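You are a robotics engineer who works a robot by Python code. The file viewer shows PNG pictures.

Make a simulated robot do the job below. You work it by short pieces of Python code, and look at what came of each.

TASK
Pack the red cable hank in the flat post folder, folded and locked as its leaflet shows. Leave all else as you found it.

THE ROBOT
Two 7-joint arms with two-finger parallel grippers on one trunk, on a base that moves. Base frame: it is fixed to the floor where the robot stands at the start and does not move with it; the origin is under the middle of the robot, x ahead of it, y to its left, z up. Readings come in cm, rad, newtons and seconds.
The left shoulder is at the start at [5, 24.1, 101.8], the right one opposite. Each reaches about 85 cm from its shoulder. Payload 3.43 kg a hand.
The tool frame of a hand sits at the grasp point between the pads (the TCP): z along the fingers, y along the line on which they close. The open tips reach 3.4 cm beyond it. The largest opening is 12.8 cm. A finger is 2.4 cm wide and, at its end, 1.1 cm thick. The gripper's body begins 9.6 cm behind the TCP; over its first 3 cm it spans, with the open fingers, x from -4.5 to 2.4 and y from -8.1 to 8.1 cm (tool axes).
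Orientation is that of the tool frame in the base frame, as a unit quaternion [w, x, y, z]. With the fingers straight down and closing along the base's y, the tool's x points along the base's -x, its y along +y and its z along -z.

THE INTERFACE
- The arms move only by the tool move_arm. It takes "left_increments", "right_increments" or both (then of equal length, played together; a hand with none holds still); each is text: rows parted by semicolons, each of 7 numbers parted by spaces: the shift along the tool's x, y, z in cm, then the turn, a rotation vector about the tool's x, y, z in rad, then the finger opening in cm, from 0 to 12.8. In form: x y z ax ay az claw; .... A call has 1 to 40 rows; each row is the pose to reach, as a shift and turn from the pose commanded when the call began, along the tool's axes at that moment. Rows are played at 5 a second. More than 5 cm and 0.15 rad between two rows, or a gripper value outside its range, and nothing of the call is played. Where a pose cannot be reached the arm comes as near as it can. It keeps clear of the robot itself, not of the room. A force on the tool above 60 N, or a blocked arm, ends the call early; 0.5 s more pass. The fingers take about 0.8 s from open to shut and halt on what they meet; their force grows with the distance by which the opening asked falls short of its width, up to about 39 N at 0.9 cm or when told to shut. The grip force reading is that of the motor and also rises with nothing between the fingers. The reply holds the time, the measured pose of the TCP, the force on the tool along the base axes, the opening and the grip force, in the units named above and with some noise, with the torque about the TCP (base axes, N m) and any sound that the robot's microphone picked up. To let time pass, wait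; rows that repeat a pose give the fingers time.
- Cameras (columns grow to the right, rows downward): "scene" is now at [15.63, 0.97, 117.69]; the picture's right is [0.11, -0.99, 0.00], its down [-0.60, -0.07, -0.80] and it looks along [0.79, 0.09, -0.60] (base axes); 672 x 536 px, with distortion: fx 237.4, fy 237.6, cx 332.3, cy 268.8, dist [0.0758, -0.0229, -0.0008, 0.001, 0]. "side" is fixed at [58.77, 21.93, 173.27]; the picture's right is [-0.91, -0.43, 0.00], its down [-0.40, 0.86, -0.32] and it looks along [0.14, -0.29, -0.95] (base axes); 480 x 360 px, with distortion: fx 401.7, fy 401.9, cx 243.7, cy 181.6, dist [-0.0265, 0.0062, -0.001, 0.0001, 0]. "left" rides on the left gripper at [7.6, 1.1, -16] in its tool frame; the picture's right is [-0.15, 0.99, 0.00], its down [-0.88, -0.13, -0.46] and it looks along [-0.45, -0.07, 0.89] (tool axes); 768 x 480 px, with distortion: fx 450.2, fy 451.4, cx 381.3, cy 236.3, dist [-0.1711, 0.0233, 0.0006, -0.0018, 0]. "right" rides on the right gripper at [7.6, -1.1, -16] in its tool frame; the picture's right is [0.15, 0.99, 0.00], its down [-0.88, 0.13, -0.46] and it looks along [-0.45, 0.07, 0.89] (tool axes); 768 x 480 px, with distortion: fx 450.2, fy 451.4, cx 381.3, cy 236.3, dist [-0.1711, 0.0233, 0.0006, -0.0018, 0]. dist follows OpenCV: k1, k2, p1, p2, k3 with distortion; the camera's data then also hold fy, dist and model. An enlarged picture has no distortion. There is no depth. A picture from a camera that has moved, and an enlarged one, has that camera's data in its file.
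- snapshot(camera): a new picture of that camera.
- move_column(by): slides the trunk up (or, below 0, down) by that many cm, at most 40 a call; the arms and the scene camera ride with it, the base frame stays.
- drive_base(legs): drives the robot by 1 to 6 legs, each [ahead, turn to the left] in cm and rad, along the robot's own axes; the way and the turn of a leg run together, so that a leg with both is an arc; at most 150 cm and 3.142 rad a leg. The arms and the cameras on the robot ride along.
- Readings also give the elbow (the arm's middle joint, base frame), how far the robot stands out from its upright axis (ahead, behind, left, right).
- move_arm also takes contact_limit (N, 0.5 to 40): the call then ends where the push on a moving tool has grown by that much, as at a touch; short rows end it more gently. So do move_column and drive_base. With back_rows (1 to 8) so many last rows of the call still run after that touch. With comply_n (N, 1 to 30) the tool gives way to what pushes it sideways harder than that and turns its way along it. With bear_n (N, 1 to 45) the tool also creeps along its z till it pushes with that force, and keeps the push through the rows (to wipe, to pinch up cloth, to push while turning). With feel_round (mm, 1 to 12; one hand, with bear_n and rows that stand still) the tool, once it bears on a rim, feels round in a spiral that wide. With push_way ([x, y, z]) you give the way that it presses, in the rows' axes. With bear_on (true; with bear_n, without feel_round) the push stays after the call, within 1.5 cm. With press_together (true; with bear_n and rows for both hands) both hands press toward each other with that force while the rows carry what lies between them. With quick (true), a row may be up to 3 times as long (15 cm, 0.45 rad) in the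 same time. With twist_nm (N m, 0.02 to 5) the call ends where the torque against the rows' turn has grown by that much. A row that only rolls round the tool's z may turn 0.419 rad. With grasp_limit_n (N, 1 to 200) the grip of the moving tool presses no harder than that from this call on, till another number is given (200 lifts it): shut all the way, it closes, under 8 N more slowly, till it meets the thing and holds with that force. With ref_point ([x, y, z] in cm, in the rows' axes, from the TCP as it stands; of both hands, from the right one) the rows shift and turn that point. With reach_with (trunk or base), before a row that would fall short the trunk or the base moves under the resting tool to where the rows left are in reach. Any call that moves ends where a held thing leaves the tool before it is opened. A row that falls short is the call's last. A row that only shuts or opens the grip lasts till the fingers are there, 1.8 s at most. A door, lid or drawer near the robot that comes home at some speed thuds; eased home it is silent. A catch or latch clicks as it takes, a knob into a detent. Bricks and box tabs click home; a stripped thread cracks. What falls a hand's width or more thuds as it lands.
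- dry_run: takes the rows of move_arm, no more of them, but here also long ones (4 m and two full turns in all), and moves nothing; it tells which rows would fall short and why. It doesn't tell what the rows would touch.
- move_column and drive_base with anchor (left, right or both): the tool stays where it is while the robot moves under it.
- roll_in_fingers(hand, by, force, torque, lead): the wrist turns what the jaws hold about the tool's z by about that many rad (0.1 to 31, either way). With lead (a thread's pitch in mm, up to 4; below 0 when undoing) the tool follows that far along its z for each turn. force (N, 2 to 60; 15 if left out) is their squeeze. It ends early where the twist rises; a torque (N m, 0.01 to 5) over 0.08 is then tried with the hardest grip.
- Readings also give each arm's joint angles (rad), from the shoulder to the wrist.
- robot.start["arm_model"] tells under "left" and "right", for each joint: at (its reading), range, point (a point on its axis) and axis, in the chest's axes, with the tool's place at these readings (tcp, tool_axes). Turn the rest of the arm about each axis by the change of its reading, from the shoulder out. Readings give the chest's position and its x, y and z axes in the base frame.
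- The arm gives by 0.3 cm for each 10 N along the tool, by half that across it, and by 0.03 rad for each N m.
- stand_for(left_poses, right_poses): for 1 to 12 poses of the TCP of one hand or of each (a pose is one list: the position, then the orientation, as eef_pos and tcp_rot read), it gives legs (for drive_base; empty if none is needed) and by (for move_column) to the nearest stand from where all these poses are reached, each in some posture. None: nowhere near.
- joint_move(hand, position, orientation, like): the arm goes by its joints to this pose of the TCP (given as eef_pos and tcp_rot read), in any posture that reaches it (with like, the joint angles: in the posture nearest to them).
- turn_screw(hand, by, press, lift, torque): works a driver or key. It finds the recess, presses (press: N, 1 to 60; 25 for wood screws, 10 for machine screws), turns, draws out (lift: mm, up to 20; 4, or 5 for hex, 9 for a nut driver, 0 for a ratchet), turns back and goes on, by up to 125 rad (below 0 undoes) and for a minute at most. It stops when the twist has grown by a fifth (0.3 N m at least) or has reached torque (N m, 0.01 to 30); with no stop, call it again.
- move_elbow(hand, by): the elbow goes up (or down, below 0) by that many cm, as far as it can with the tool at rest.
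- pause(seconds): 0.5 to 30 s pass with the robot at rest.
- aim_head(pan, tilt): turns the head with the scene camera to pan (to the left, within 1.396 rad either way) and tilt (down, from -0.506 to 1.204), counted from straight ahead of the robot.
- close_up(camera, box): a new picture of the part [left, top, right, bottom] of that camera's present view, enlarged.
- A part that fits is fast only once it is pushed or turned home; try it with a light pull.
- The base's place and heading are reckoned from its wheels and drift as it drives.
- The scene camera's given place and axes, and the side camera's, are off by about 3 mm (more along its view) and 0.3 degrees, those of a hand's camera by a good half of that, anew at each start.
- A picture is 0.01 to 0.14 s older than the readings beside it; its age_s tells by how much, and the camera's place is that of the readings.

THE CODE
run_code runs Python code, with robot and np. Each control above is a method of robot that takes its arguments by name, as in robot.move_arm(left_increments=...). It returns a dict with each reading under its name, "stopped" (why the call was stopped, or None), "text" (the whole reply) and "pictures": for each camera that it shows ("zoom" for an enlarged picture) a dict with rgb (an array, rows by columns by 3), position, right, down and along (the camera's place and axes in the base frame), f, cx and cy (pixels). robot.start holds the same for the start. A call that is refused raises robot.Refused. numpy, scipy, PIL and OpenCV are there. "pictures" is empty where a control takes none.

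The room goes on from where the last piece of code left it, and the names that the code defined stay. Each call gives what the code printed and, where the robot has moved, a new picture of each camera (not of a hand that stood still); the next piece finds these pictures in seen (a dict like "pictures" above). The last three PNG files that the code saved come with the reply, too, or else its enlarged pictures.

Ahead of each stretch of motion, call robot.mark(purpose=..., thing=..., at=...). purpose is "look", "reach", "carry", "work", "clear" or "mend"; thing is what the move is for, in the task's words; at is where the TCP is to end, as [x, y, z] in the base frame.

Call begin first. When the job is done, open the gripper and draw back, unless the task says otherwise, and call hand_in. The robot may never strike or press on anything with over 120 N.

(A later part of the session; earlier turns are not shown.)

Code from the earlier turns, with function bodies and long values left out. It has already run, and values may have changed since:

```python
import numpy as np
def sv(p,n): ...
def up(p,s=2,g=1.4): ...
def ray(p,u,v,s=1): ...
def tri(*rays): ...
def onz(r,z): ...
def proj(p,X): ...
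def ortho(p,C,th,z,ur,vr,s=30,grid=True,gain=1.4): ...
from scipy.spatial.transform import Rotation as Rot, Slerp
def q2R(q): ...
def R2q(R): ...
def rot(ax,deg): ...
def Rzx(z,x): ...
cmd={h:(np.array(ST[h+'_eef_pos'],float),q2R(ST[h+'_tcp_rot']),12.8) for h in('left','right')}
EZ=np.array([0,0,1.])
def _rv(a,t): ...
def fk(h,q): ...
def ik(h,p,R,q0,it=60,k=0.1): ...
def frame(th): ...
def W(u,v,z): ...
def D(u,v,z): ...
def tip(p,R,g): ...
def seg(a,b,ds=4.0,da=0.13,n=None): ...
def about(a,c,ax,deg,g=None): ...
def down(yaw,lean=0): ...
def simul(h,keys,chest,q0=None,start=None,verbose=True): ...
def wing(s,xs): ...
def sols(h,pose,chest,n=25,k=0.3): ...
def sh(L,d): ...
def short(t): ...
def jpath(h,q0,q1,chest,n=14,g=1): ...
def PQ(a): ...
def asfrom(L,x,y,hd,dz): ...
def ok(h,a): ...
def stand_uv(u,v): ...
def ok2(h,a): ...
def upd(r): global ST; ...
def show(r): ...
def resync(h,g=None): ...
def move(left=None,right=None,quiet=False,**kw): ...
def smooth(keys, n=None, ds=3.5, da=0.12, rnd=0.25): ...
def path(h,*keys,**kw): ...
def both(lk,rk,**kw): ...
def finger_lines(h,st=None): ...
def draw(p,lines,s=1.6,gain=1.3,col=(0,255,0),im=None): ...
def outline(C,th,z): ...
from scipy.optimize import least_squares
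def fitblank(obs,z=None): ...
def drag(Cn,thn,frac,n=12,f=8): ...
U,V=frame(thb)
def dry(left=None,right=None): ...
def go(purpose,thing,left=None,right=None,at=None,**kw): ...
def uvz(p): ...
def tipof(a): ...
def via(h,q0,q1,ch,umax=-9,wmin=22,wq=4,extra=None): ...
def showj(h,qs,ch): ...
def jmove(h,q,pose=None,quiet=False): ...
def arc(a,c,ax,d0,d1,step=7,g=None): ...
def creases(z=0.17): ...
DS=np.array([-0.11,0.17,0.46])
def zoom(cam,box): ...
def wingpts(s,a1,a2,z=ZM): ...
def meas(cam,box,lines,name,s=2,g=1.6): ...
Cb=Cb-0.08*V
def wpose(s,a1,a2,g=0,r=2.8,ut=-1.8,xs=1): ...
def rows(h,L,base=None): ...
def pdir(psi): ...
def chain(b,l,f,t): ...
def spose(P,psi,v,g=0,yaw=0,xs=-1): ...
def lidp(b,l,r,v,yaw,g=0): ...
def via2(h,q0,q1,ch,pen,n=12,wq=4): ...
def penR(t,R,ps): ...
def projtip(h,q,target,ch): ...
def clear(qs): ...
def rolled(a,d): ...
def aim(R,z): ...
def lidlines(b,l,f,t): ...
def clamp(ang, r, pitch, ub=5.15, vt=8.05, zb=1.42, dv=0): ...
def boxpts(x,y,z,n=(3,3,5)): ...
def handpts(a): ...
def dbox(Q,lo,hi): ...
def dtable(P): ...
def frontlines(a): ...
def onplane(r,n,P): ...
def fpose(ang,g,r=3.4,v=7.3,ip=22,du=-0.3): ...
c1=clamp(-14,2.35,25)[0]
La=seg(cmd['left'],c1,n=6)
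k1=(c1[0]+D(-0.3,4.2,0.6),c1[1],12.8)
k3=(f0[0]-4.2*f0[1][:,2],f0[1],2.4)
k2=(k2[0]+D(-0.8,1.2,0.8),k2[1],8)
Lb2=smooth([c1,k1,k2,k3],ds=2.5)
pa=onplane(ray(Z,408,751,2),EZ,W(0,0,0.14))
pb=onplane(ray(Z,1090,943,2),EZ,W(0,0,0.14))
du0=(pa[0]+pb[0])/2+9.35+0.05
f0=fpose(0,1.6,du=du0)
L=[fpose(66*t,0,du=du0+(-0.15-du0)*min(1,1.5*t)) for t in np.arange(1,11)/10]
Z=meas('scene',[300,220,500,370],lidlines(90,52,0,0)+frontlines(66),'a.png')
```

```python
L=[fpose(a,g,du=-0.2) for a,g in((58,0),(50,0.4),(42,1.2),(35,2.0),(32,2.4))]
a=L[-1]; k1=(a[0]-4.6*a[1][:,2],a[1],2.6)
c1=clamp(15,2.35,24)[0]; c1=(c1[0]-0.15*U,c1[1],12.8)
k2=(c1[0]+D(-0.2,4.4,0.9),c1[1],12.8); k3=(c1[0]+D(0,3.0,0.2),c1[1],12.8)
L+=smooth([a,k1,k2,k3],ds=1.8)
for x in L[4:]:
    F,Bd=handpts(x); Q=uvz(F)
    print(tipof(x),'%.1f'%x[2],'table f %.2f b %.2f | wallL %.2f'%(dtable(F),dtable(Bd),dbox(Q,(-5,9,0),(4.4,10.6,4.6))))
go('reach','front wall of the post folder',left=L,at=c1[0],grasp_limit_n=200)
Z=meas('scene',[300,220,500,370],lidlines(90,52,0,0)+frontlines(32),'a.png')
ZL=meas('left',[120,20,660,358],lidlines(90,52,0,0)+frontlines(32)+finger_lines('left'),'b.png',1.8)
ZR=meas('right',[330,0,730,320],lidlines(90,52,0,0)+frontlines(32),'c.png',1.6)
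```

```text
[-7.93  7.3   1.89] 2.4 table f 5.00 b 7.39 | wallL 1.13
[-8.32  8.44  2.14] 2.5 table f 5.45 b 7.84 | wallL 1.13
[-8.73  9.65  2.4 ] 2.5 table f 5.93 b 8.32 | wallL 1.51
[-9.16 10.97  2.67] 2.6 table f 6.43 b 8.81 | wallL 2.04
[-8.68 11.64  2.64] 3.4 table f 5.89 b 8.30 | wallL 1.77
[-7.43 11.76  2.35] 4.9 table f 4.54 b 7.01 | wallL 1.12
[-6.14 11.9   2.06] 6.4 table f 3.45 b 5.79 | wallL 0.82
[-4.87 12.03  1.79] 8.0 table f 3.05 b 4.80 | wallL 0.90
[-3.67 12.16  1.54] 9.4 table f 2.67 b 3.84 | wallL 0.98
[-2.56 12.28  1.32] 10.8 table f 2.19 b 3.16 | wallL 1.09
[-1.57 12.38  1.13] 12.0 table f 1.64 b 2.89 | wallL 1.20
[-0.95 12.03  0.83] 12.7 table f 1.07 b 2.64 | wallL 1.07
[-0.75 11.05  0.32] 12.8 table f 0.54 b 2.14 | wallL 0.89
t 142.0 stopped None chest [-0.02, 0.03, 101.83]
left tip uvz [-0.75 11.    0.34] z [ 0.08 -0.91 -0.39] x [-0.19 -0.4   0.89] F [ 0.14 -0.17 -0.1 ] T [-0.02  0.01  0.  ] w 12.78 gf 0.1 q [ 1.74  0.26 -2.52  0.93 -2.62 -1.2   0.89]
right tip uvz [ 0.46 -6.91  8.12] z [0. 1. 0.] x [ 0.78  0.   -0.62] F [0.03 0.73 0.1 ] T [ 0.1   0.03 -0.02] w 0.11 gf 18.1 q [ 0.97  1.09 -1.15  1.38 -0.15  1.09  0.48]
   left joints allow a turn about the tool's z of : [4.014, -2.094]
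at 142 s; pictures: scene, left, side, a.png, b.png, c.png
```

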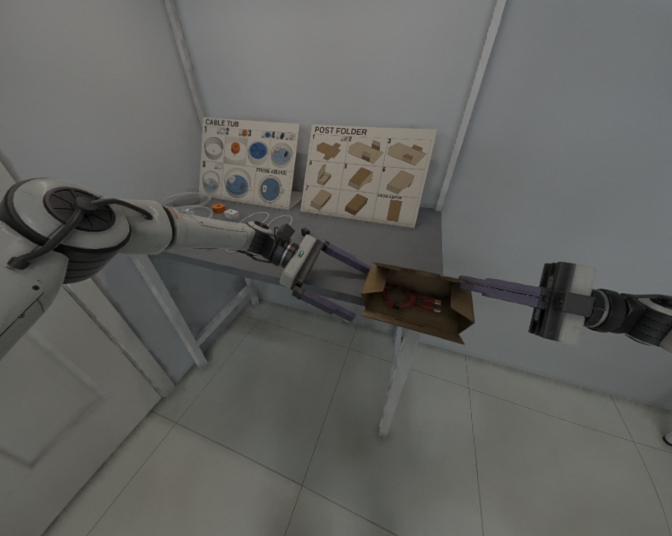

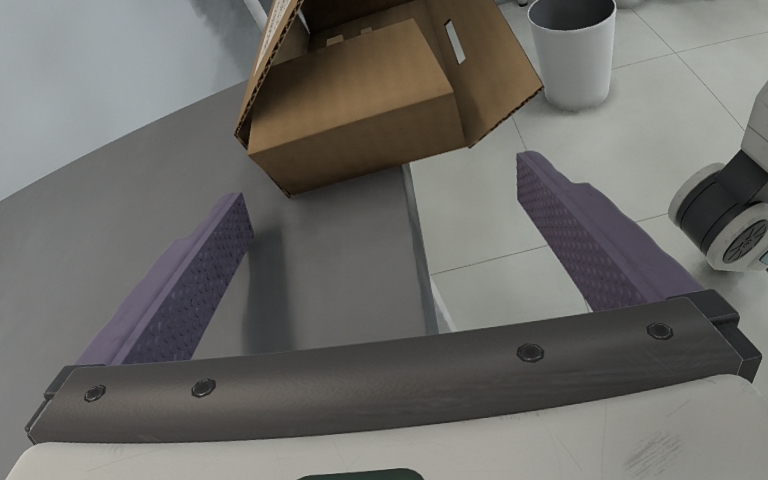

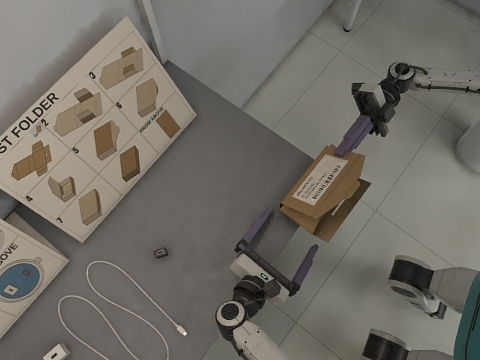

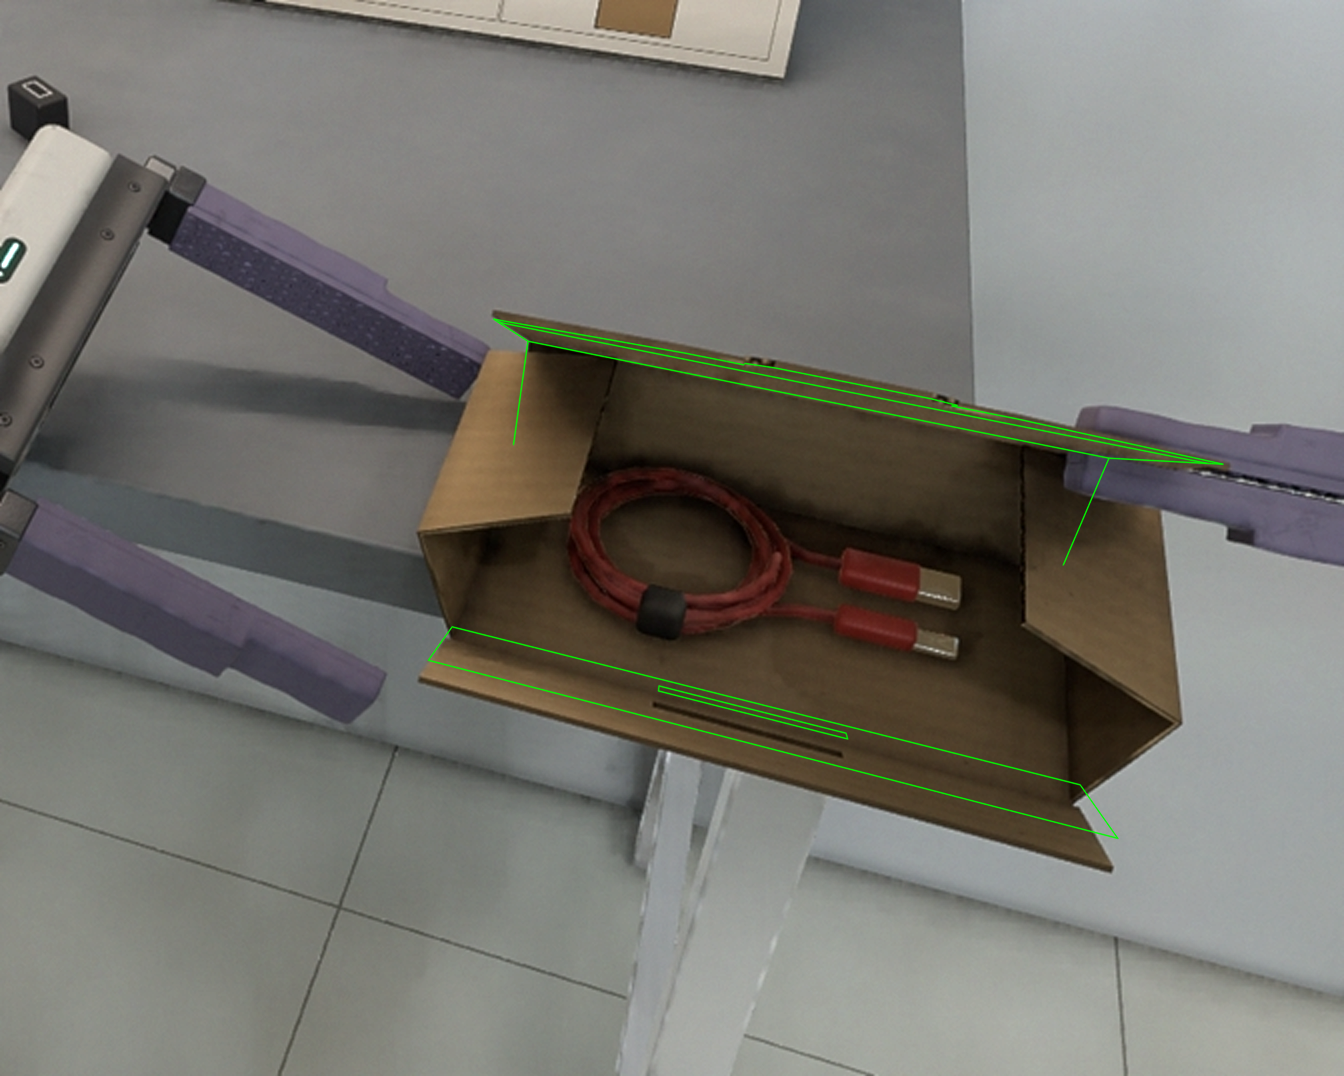

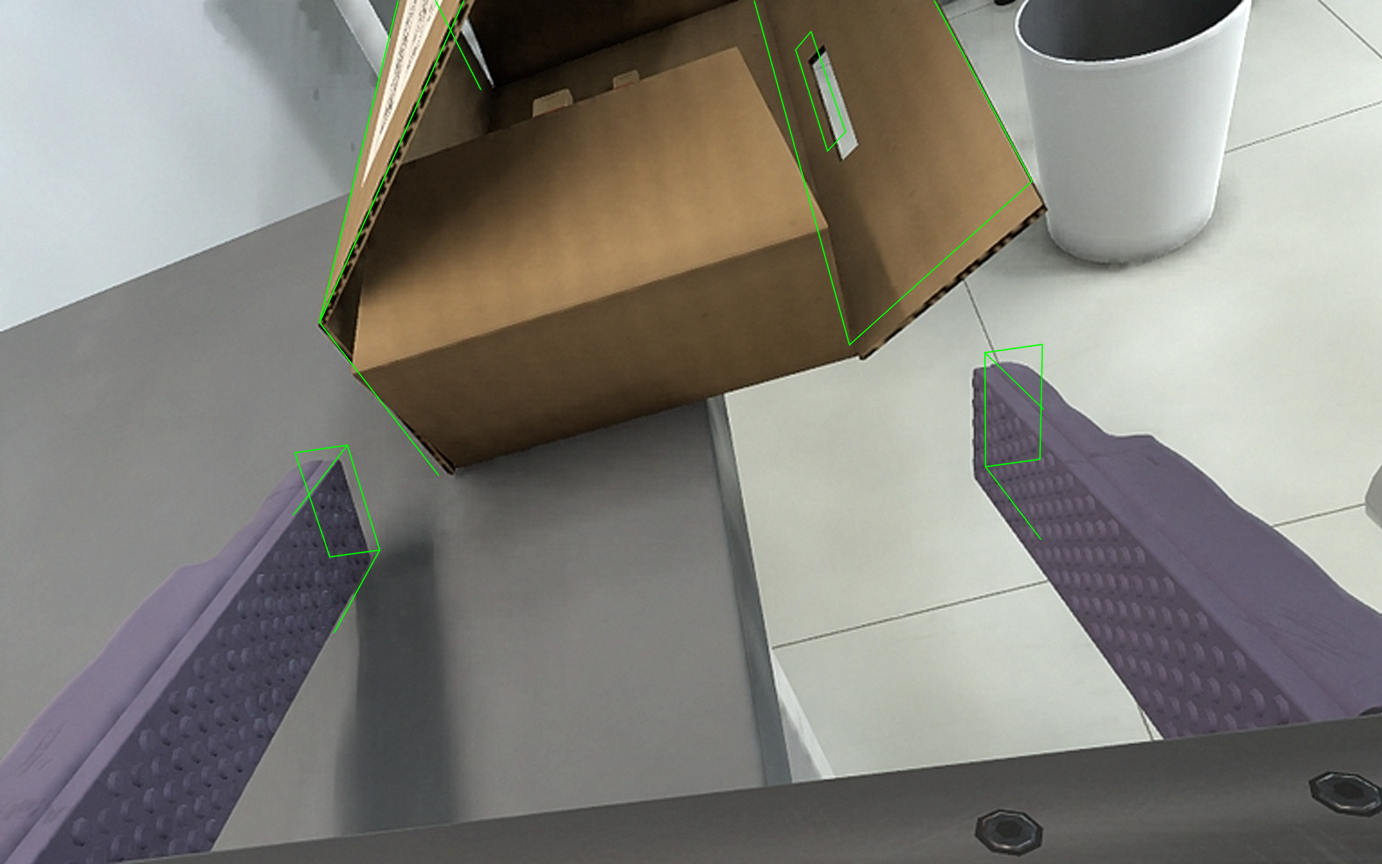

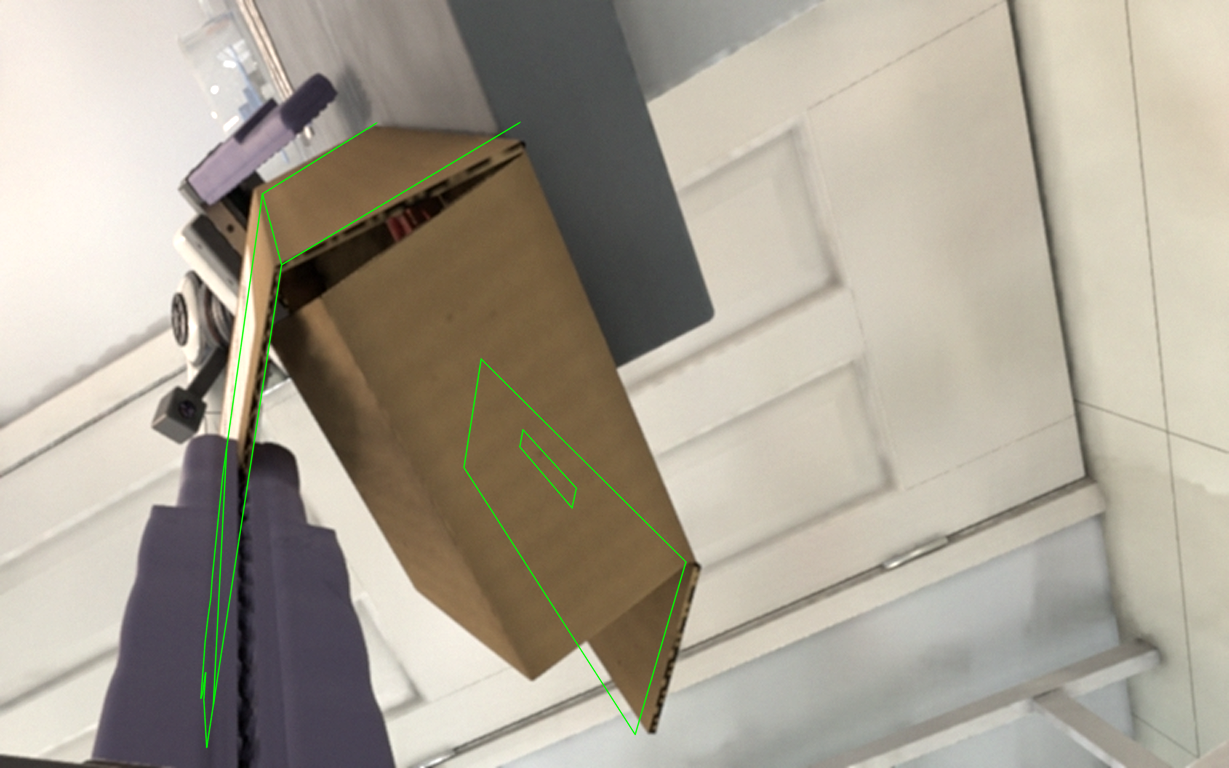

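```python
def cl(ang,r,pitch,du,ub=5.0):
    x=clamp(ang,r,pitch,ub=ub-du,zb=1.33)[0]; return (x[0]+du*U,x[1],x[2])
c0=cl(17,2.45,24,-0.4)
KK=[cl(28,2.7,23.5,-0.4),cl(38,2.75,23,-0.35),cl(48,2.75,22,-0.3),cl(58,2.75,21,-0.25),cl(68,2.78,20.5,-0.2),cl(78,2.82,20,-0.15,4.95),cl(86,2.85,20,-0.15,4.9)]
print([round(k[2],2) for k in [c0]+KK])
L=seg(cmd['left'],c0,n=3); pv=c0
for x in KK: L+=seg(pv,x,n=2); pv=x
gs=[x[2] for x in L]; L=[(p,R,gs[min(i+1,len(L)-1)]) for i,(p,R,g) in enumerate(L)]
go('work','front wall of the post folder',left=L+L[-1:],contact_limit=8)
Z=meas('scene',[300,220,500,370],lidlines(90,52,0,0)+frontlines(86),'a.png')
ZL=meas('left',[120,20,660,358],lidlines(90,52,0,0)+frontlines(86)+finger_lines('left'),'b.png',1.8)
ZR=meas('right',[330,0,730,320],lidlines(90,52,0,0)+frontlines(86),'c.png',1.6)
```

```text
[12.8, np.float64(12.79), np.float64(12.49), np.float64(12.1), np.float64(11.66), np.float64(11.2), np.float64(10.64), np.float64(10.21)]
t 146.4 stopped None chest [-0.02, 0.03, 101.83]
left tip uvz [-0.21  8.02  1.24] z [ 0.   -0.94 -0.34] x [-0.01 -0.34  0.94] F [-1.83 -0.53 -1.6 ] T [ 0.04 -0.07 -0.08] w 10.19 gf 2.1 q [ 1.66  0.14 -2.52  0.7  -2.58 -1.36  1.13]
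right tip uvz [ 0.55 -6.94  8.12] z [0.01 1.   0.01] x [ 0.79 -0.   -0.62] F [1.03 0.86 1.1 ] T [ 0.13  0.01 -0.23] w 0.12 gf 18.5 q [ 0.96  1.09 -1.14  1.39 -0.15  1.08  0.48]
   left joints allow a turn about the tool's z of : [4.189, -1.745]
at 146 s; pictures: scene, left, side, a.png, b.png, c.png
```

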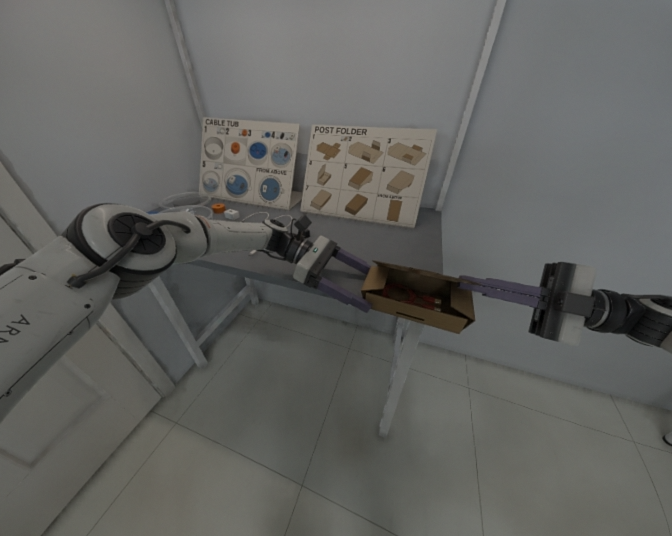

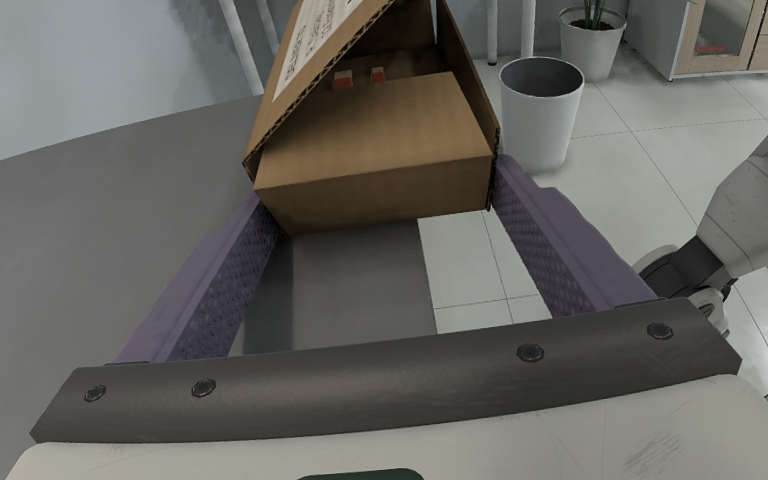

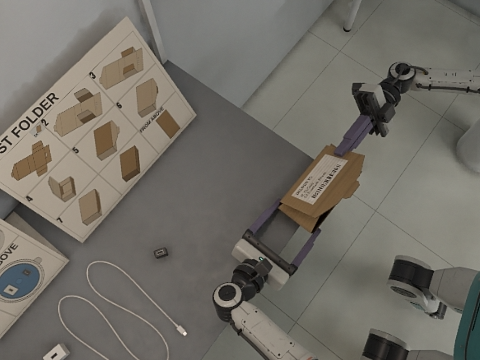

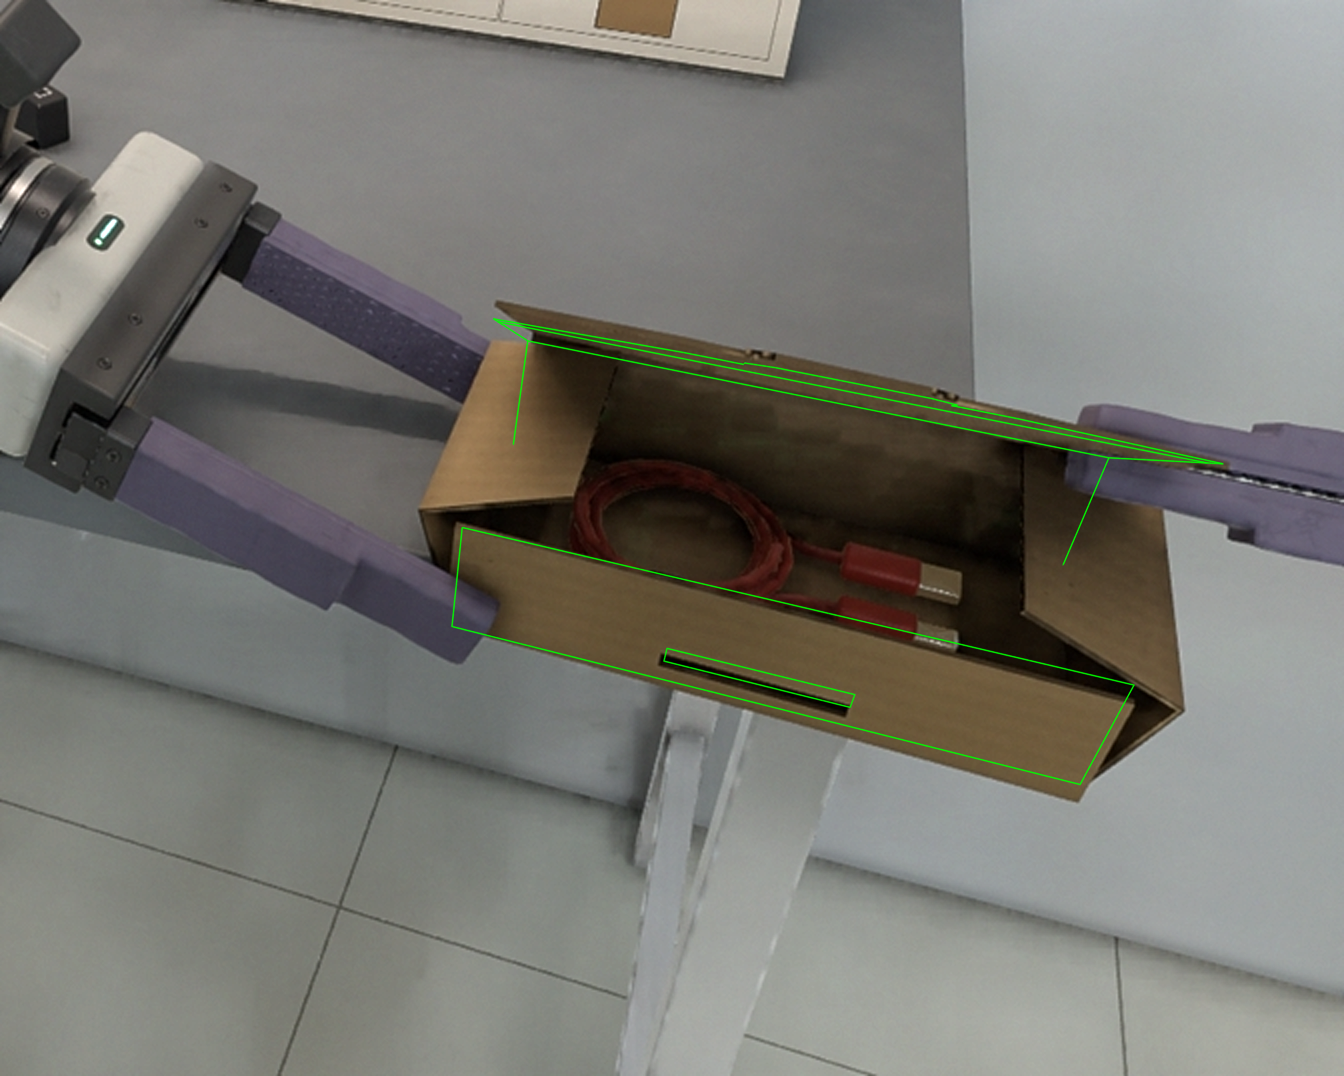

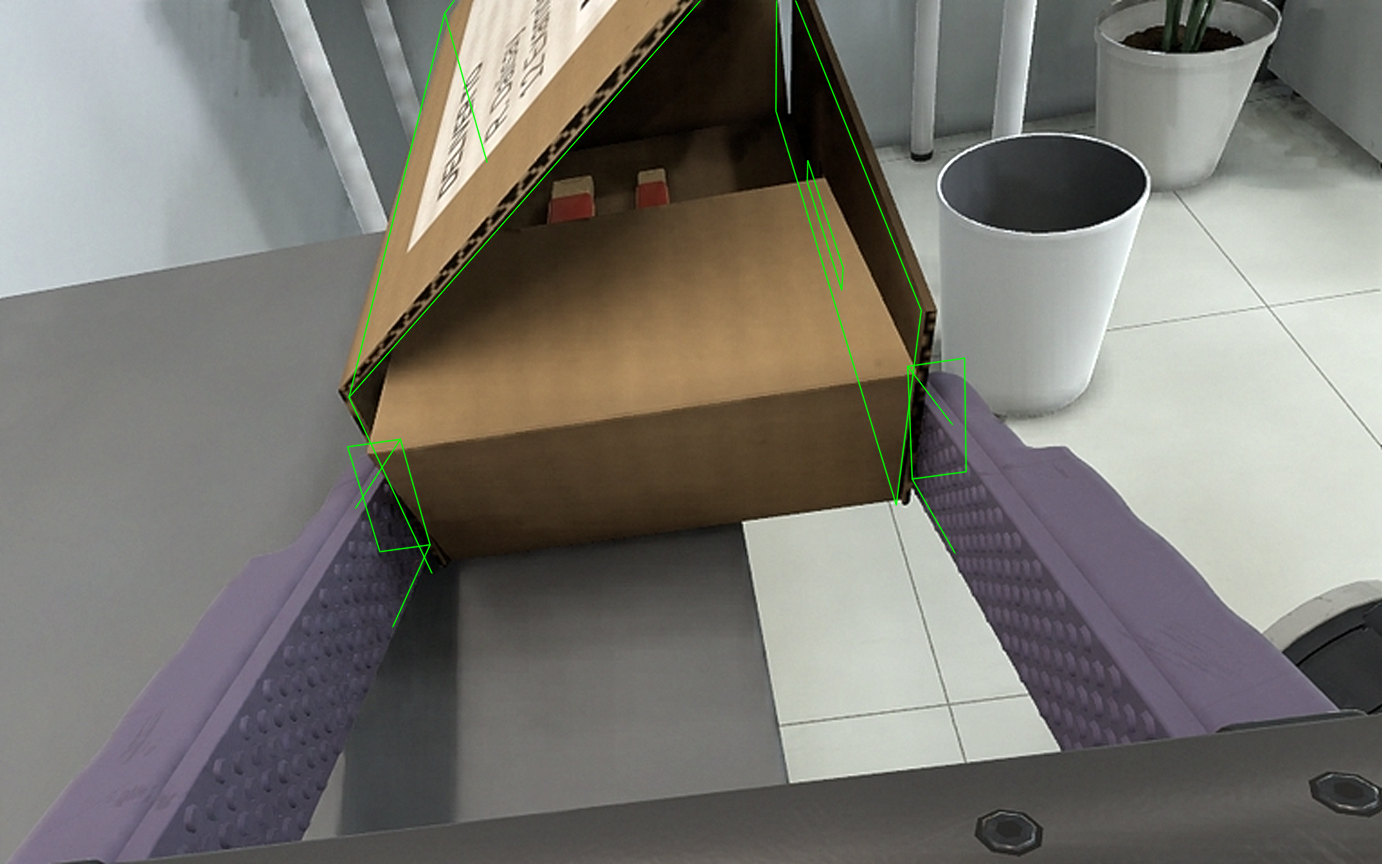

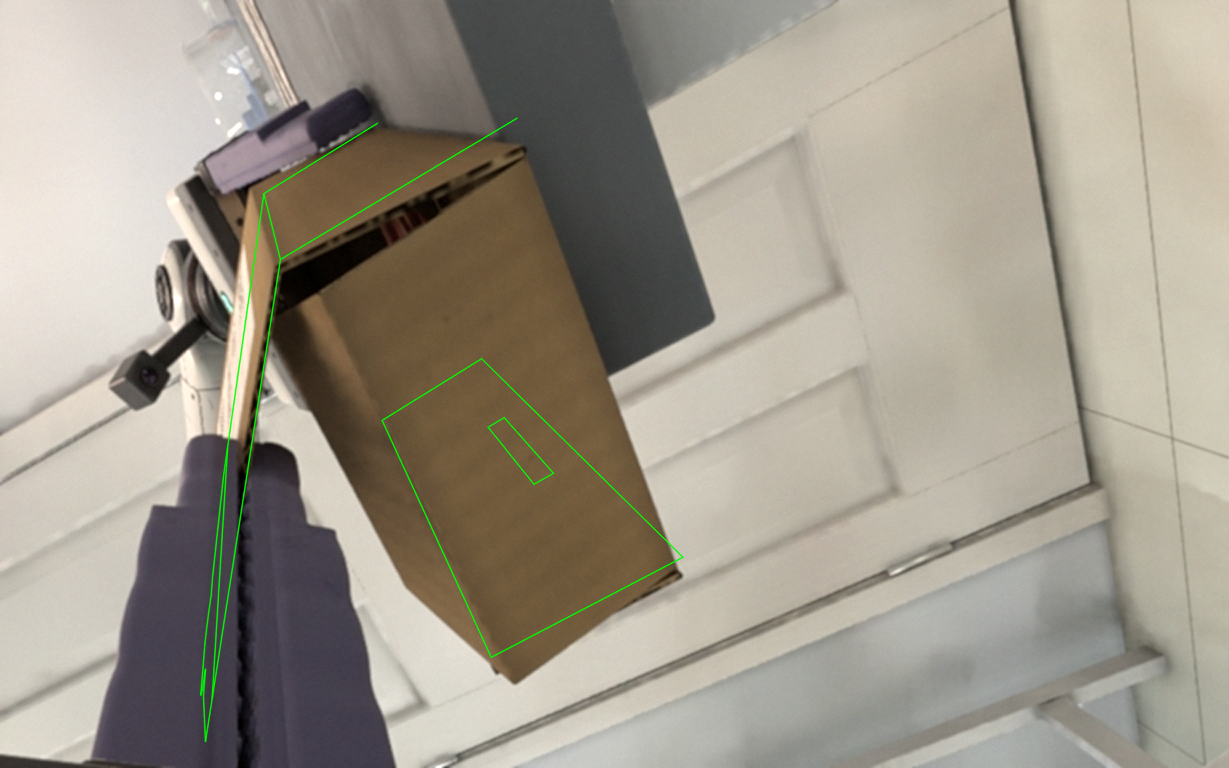

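```python
a=cmd['left']; b=cmd['right']
Lc=tip(W(-0.15,8.05,1.3),Rzx(D(0,-np.cos(np.radians(20)),-np.sin(np.radians(20))),EZ),0)
go(None,None,left=[Lc]*4,right=[(b[0],b[1],1.2)]*4,grasp_limit_n=8)
Z=meas('scene',[300,220,500,370],lidlines(90,52,0,0)+frontlines(90),'a.png')
ZL=meas('left',[120,0,660,338],lidlines(90,52,0,0)+frontlines(90)+finger_lines('left'),'b.png',1.8)
ZR=meas('right',[330,0,730,320],lidlines(90,52,0,0)+frontlines(90),'c.png',1.6)
```

```text
t 147.4 stopped None chest [-0.02, 0.03, 101.83]
left tip uvz [-0.18  8.08  1.34] z [ 0.   -0.94 -0.34] x [ 0.   -0.34  0.94] F [-0.79  0.74  0.2 ] T [-0.03 -0.09  0.03] w 9.77 gf 8.9 q [ 1.65  0.14 -2.52  0.69 -2.58 -1.36  1.15]
right tip uvz [ 0.35 -6.98  8.09] z [0. 1. 0.] x [ 0.79 -0.   -0.62] F [-0.5  0.4  0.1] T [-0.01 -0.   -0.02] w 1.22 gf 0.7 q [ 0.97  1.09 -1.15  1.39 -0.15  1.09  0.48]
   left_mean force : [-0.53, 0.18, 0.02]
   right_mean force : [0.43, -0.26, 0.15]
   left joints allow a turn about the tool's z of : [4.189, -1.745]
   right joints allow a turn about the tool's z of : [2.793, -4.014]
at 147 s; pictures: scene, right, left, side, a.png, b.png, c.png
```

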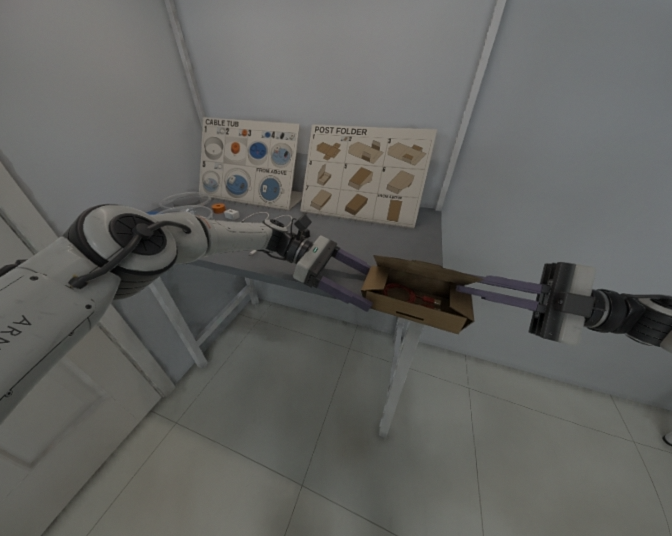

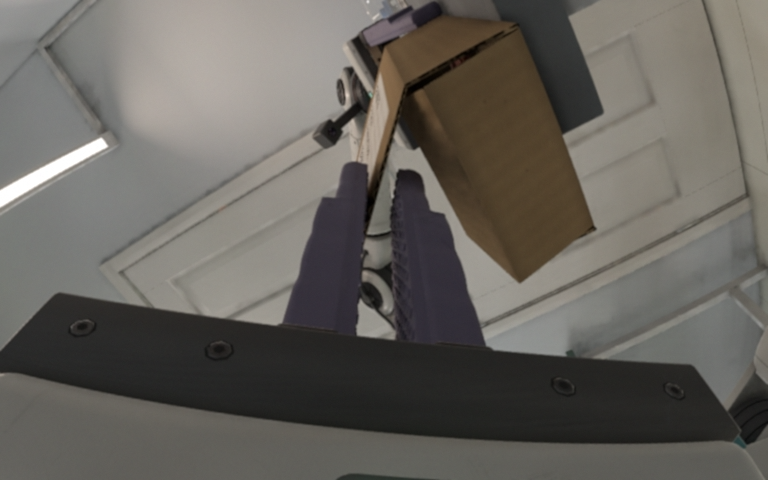

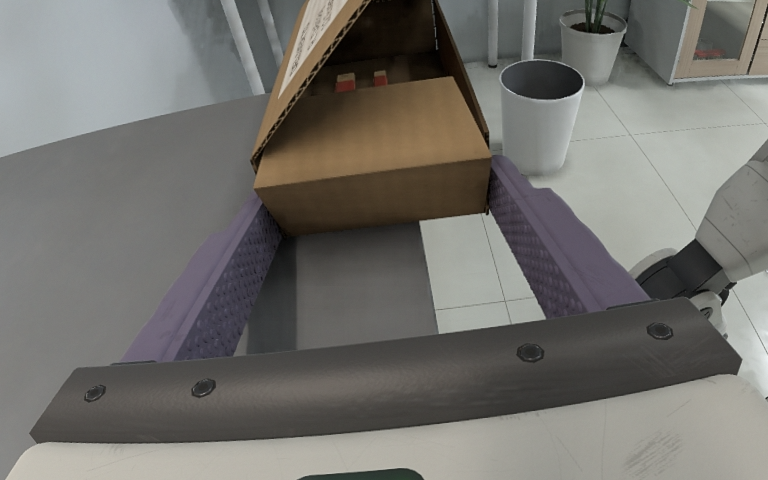

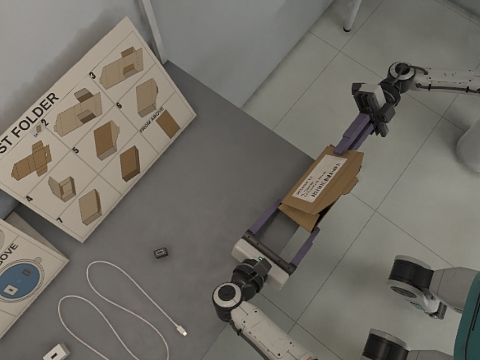

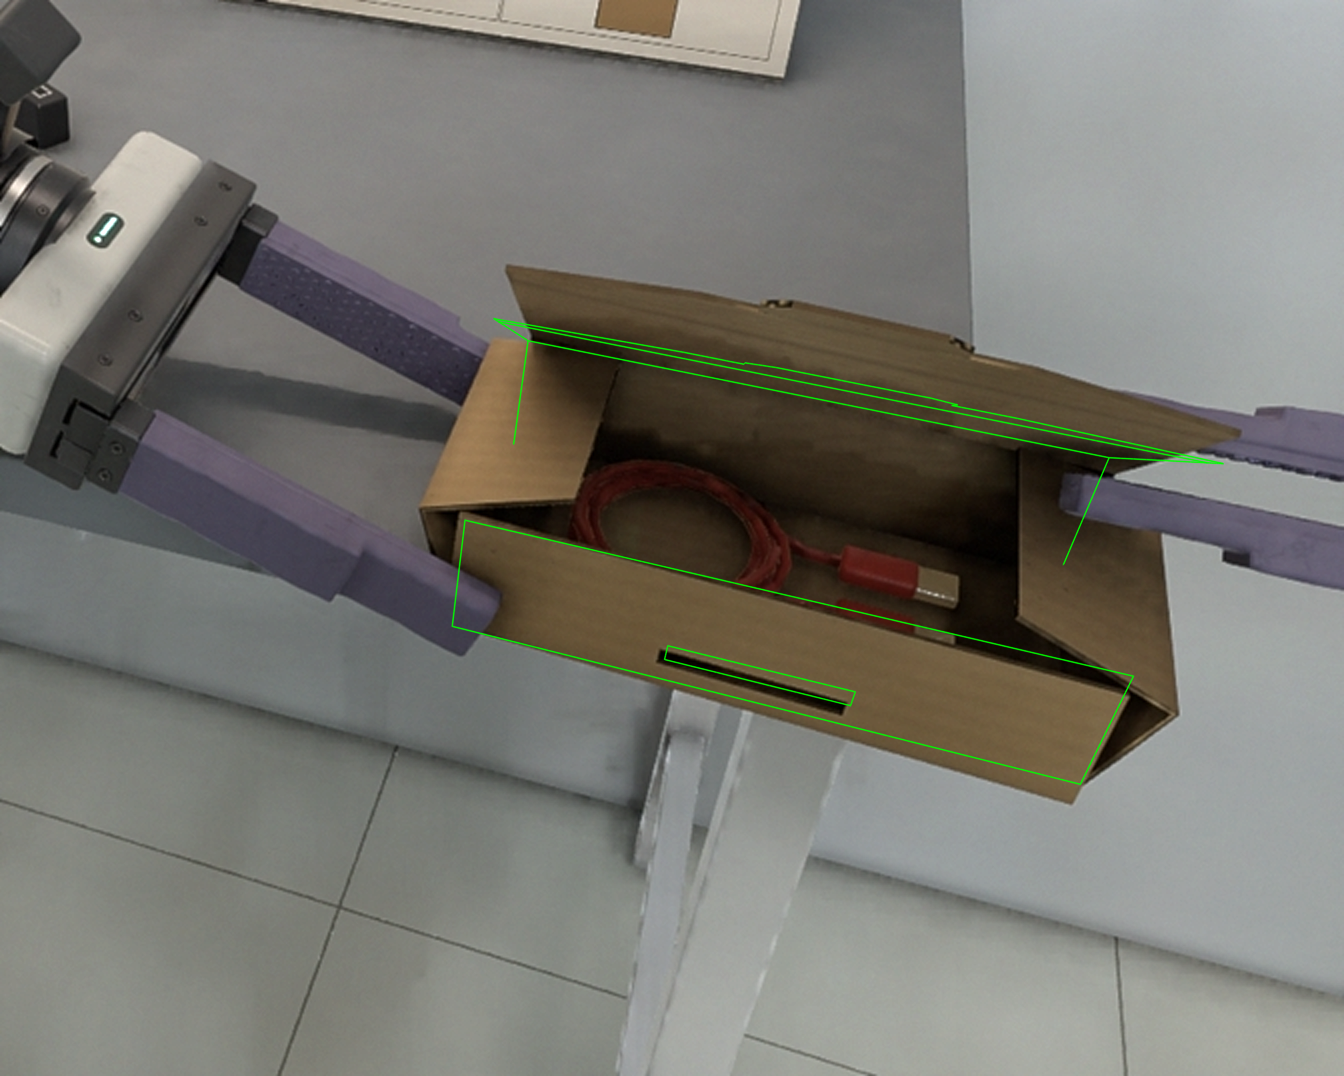

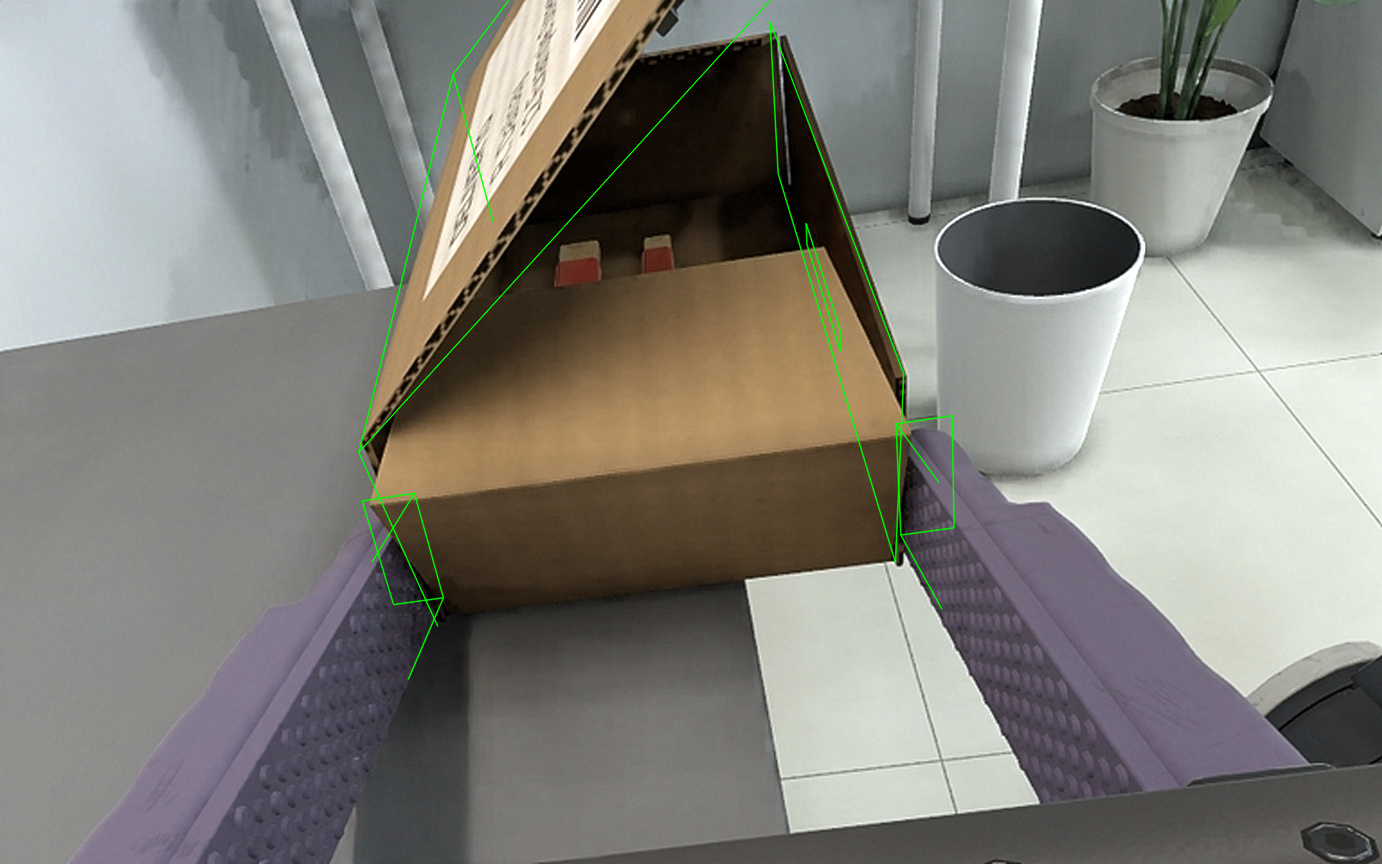

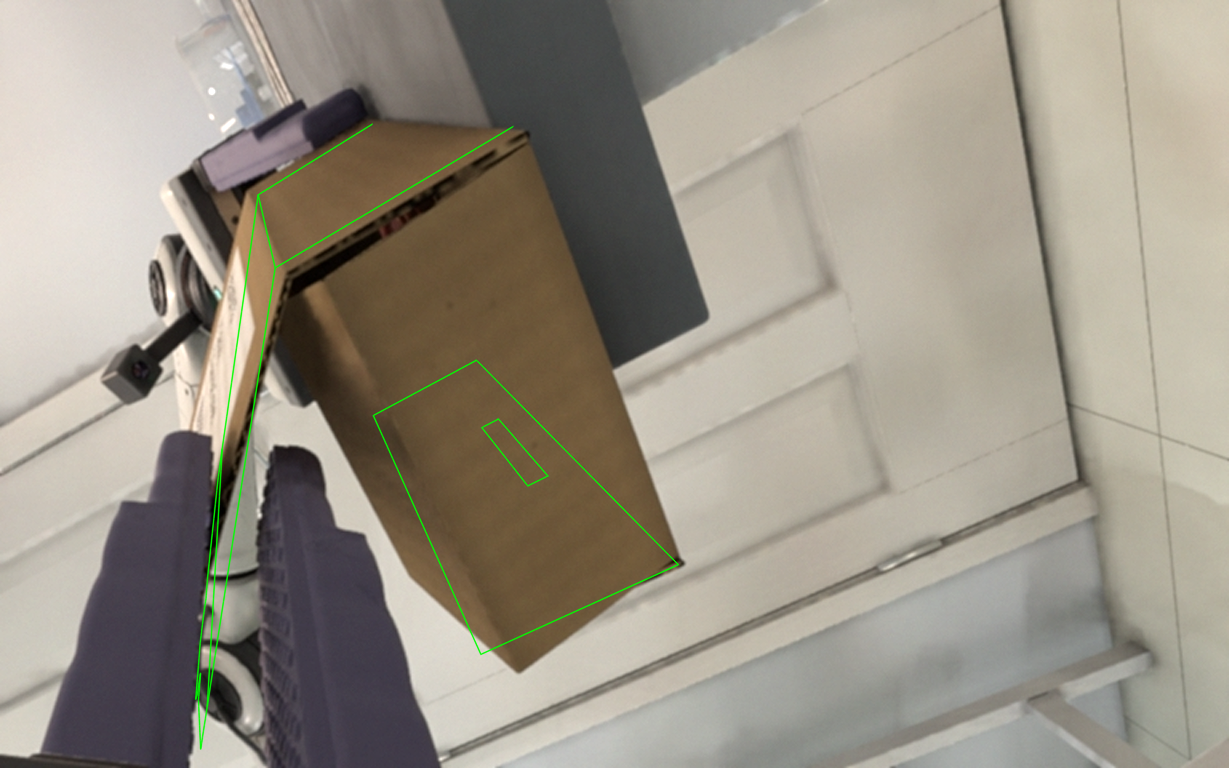

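```python
def avgpose(p,cam,n=8):
    S=[robot.close_up(camera=cam,box=[300,200,400,280])['pictures']['zoom'] for i in range(n)]
    q=dict(p); q['position']=np.mean([s['position'] for s in S],0)+(DS if cam in('scene','side') else 0)
    M=np.mean([np.stack([s['right'],s['down'],s['along']]) for s in S],0); u_,_,vt=np.linalg.svd(M); M=u_@vt
    q['right'],q['down'],q['along']=M; print(cam,'pos sd',np.std([s['position'] for s in S],0),'ax sd',np.std([s['along'] for s in S],0)*57.3); return q
ZL=avgpose(ZL,'left'); ZR=avgpose(ZR,'right'); Z=avgpose(Z,'scene',3)
obs=[(Z,2,(-4.88,9.2,4.7),(459,513)),(Z,2,(-4.88,-9.2,4.7),(1128,698)),(Z,2,(-4.95,-9.2,0.1),(1073,803)),(Z,2,(-4.95,2.7,1.6),(659,650)),(Z,2,(-4.95,-2.7,1.6),(846,700)),
(ZL,1.8,(-4.88,9.2,4.7),(902,378)),(ZL,1.8,(-4.88,-9.2,4.7),(783,37)),(ZL,1.8,(-4.88,9.2,0.1),(899,565)),(ZL,1.8,(4.88,9.2,0.1),(441,620)),(ZL,1.8,(4.88,9.2,4.85),(364,441)),
(ZR,1.6,(4.88,-9.2,0.1),(529,135)),(ZR,1.6,(4.88,-9.2,4.85),(287,274)),(ZR,1.6,(-4.88,-9.2,0.1),(683,562))]
def fitbox(obs):
    M=np.stack([U,V,EZ],1)
    def res(x):
        Q=Rot.from_rotvec(x[3:]).as_matrix();o=[]
        for p,s,X,uv in obs:
            oo,d=ray(p,*uv,s); o.append(np.cross(Cb+M@(x[:3]+Q@np.array(X))-oo,d))
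        return np.ravel(o)
    f=least_squares(res,np.zeros(6)); print('shift',f.x[:3],'rot deg (u,v,z)',np.degrees(f.x[3:]),'res',np.linalg.norm(f.fun.reshape(-1,3),axis=1)); return f.x
xb=fitbox(obs)
sv(draw(ZL,finger_lines('left'),1.8),'b.png'); sv(draw(ZR,finger_lines('right'),1.6),'c.png')
```

```text
left pos sd [0. 0. 0.] ax sd [0. 0. 0.]
right pos sd [0. 0. 0.] ax sd [0. 0. 0.]
scene pos sd [0. 0. 0.] ax sd [0. 0. 0.]
shift [-0.17  0.14 -0.08] rot deg (u,v,z) [ 1.19 -0.02 -0.92] res [0.17 0.16 0.11 0.03 0.06 0.18 0.17 0.07 0.2  0.22 0.07 0.03 0.24]
at 147 s; pictures: b.png, c.png
```

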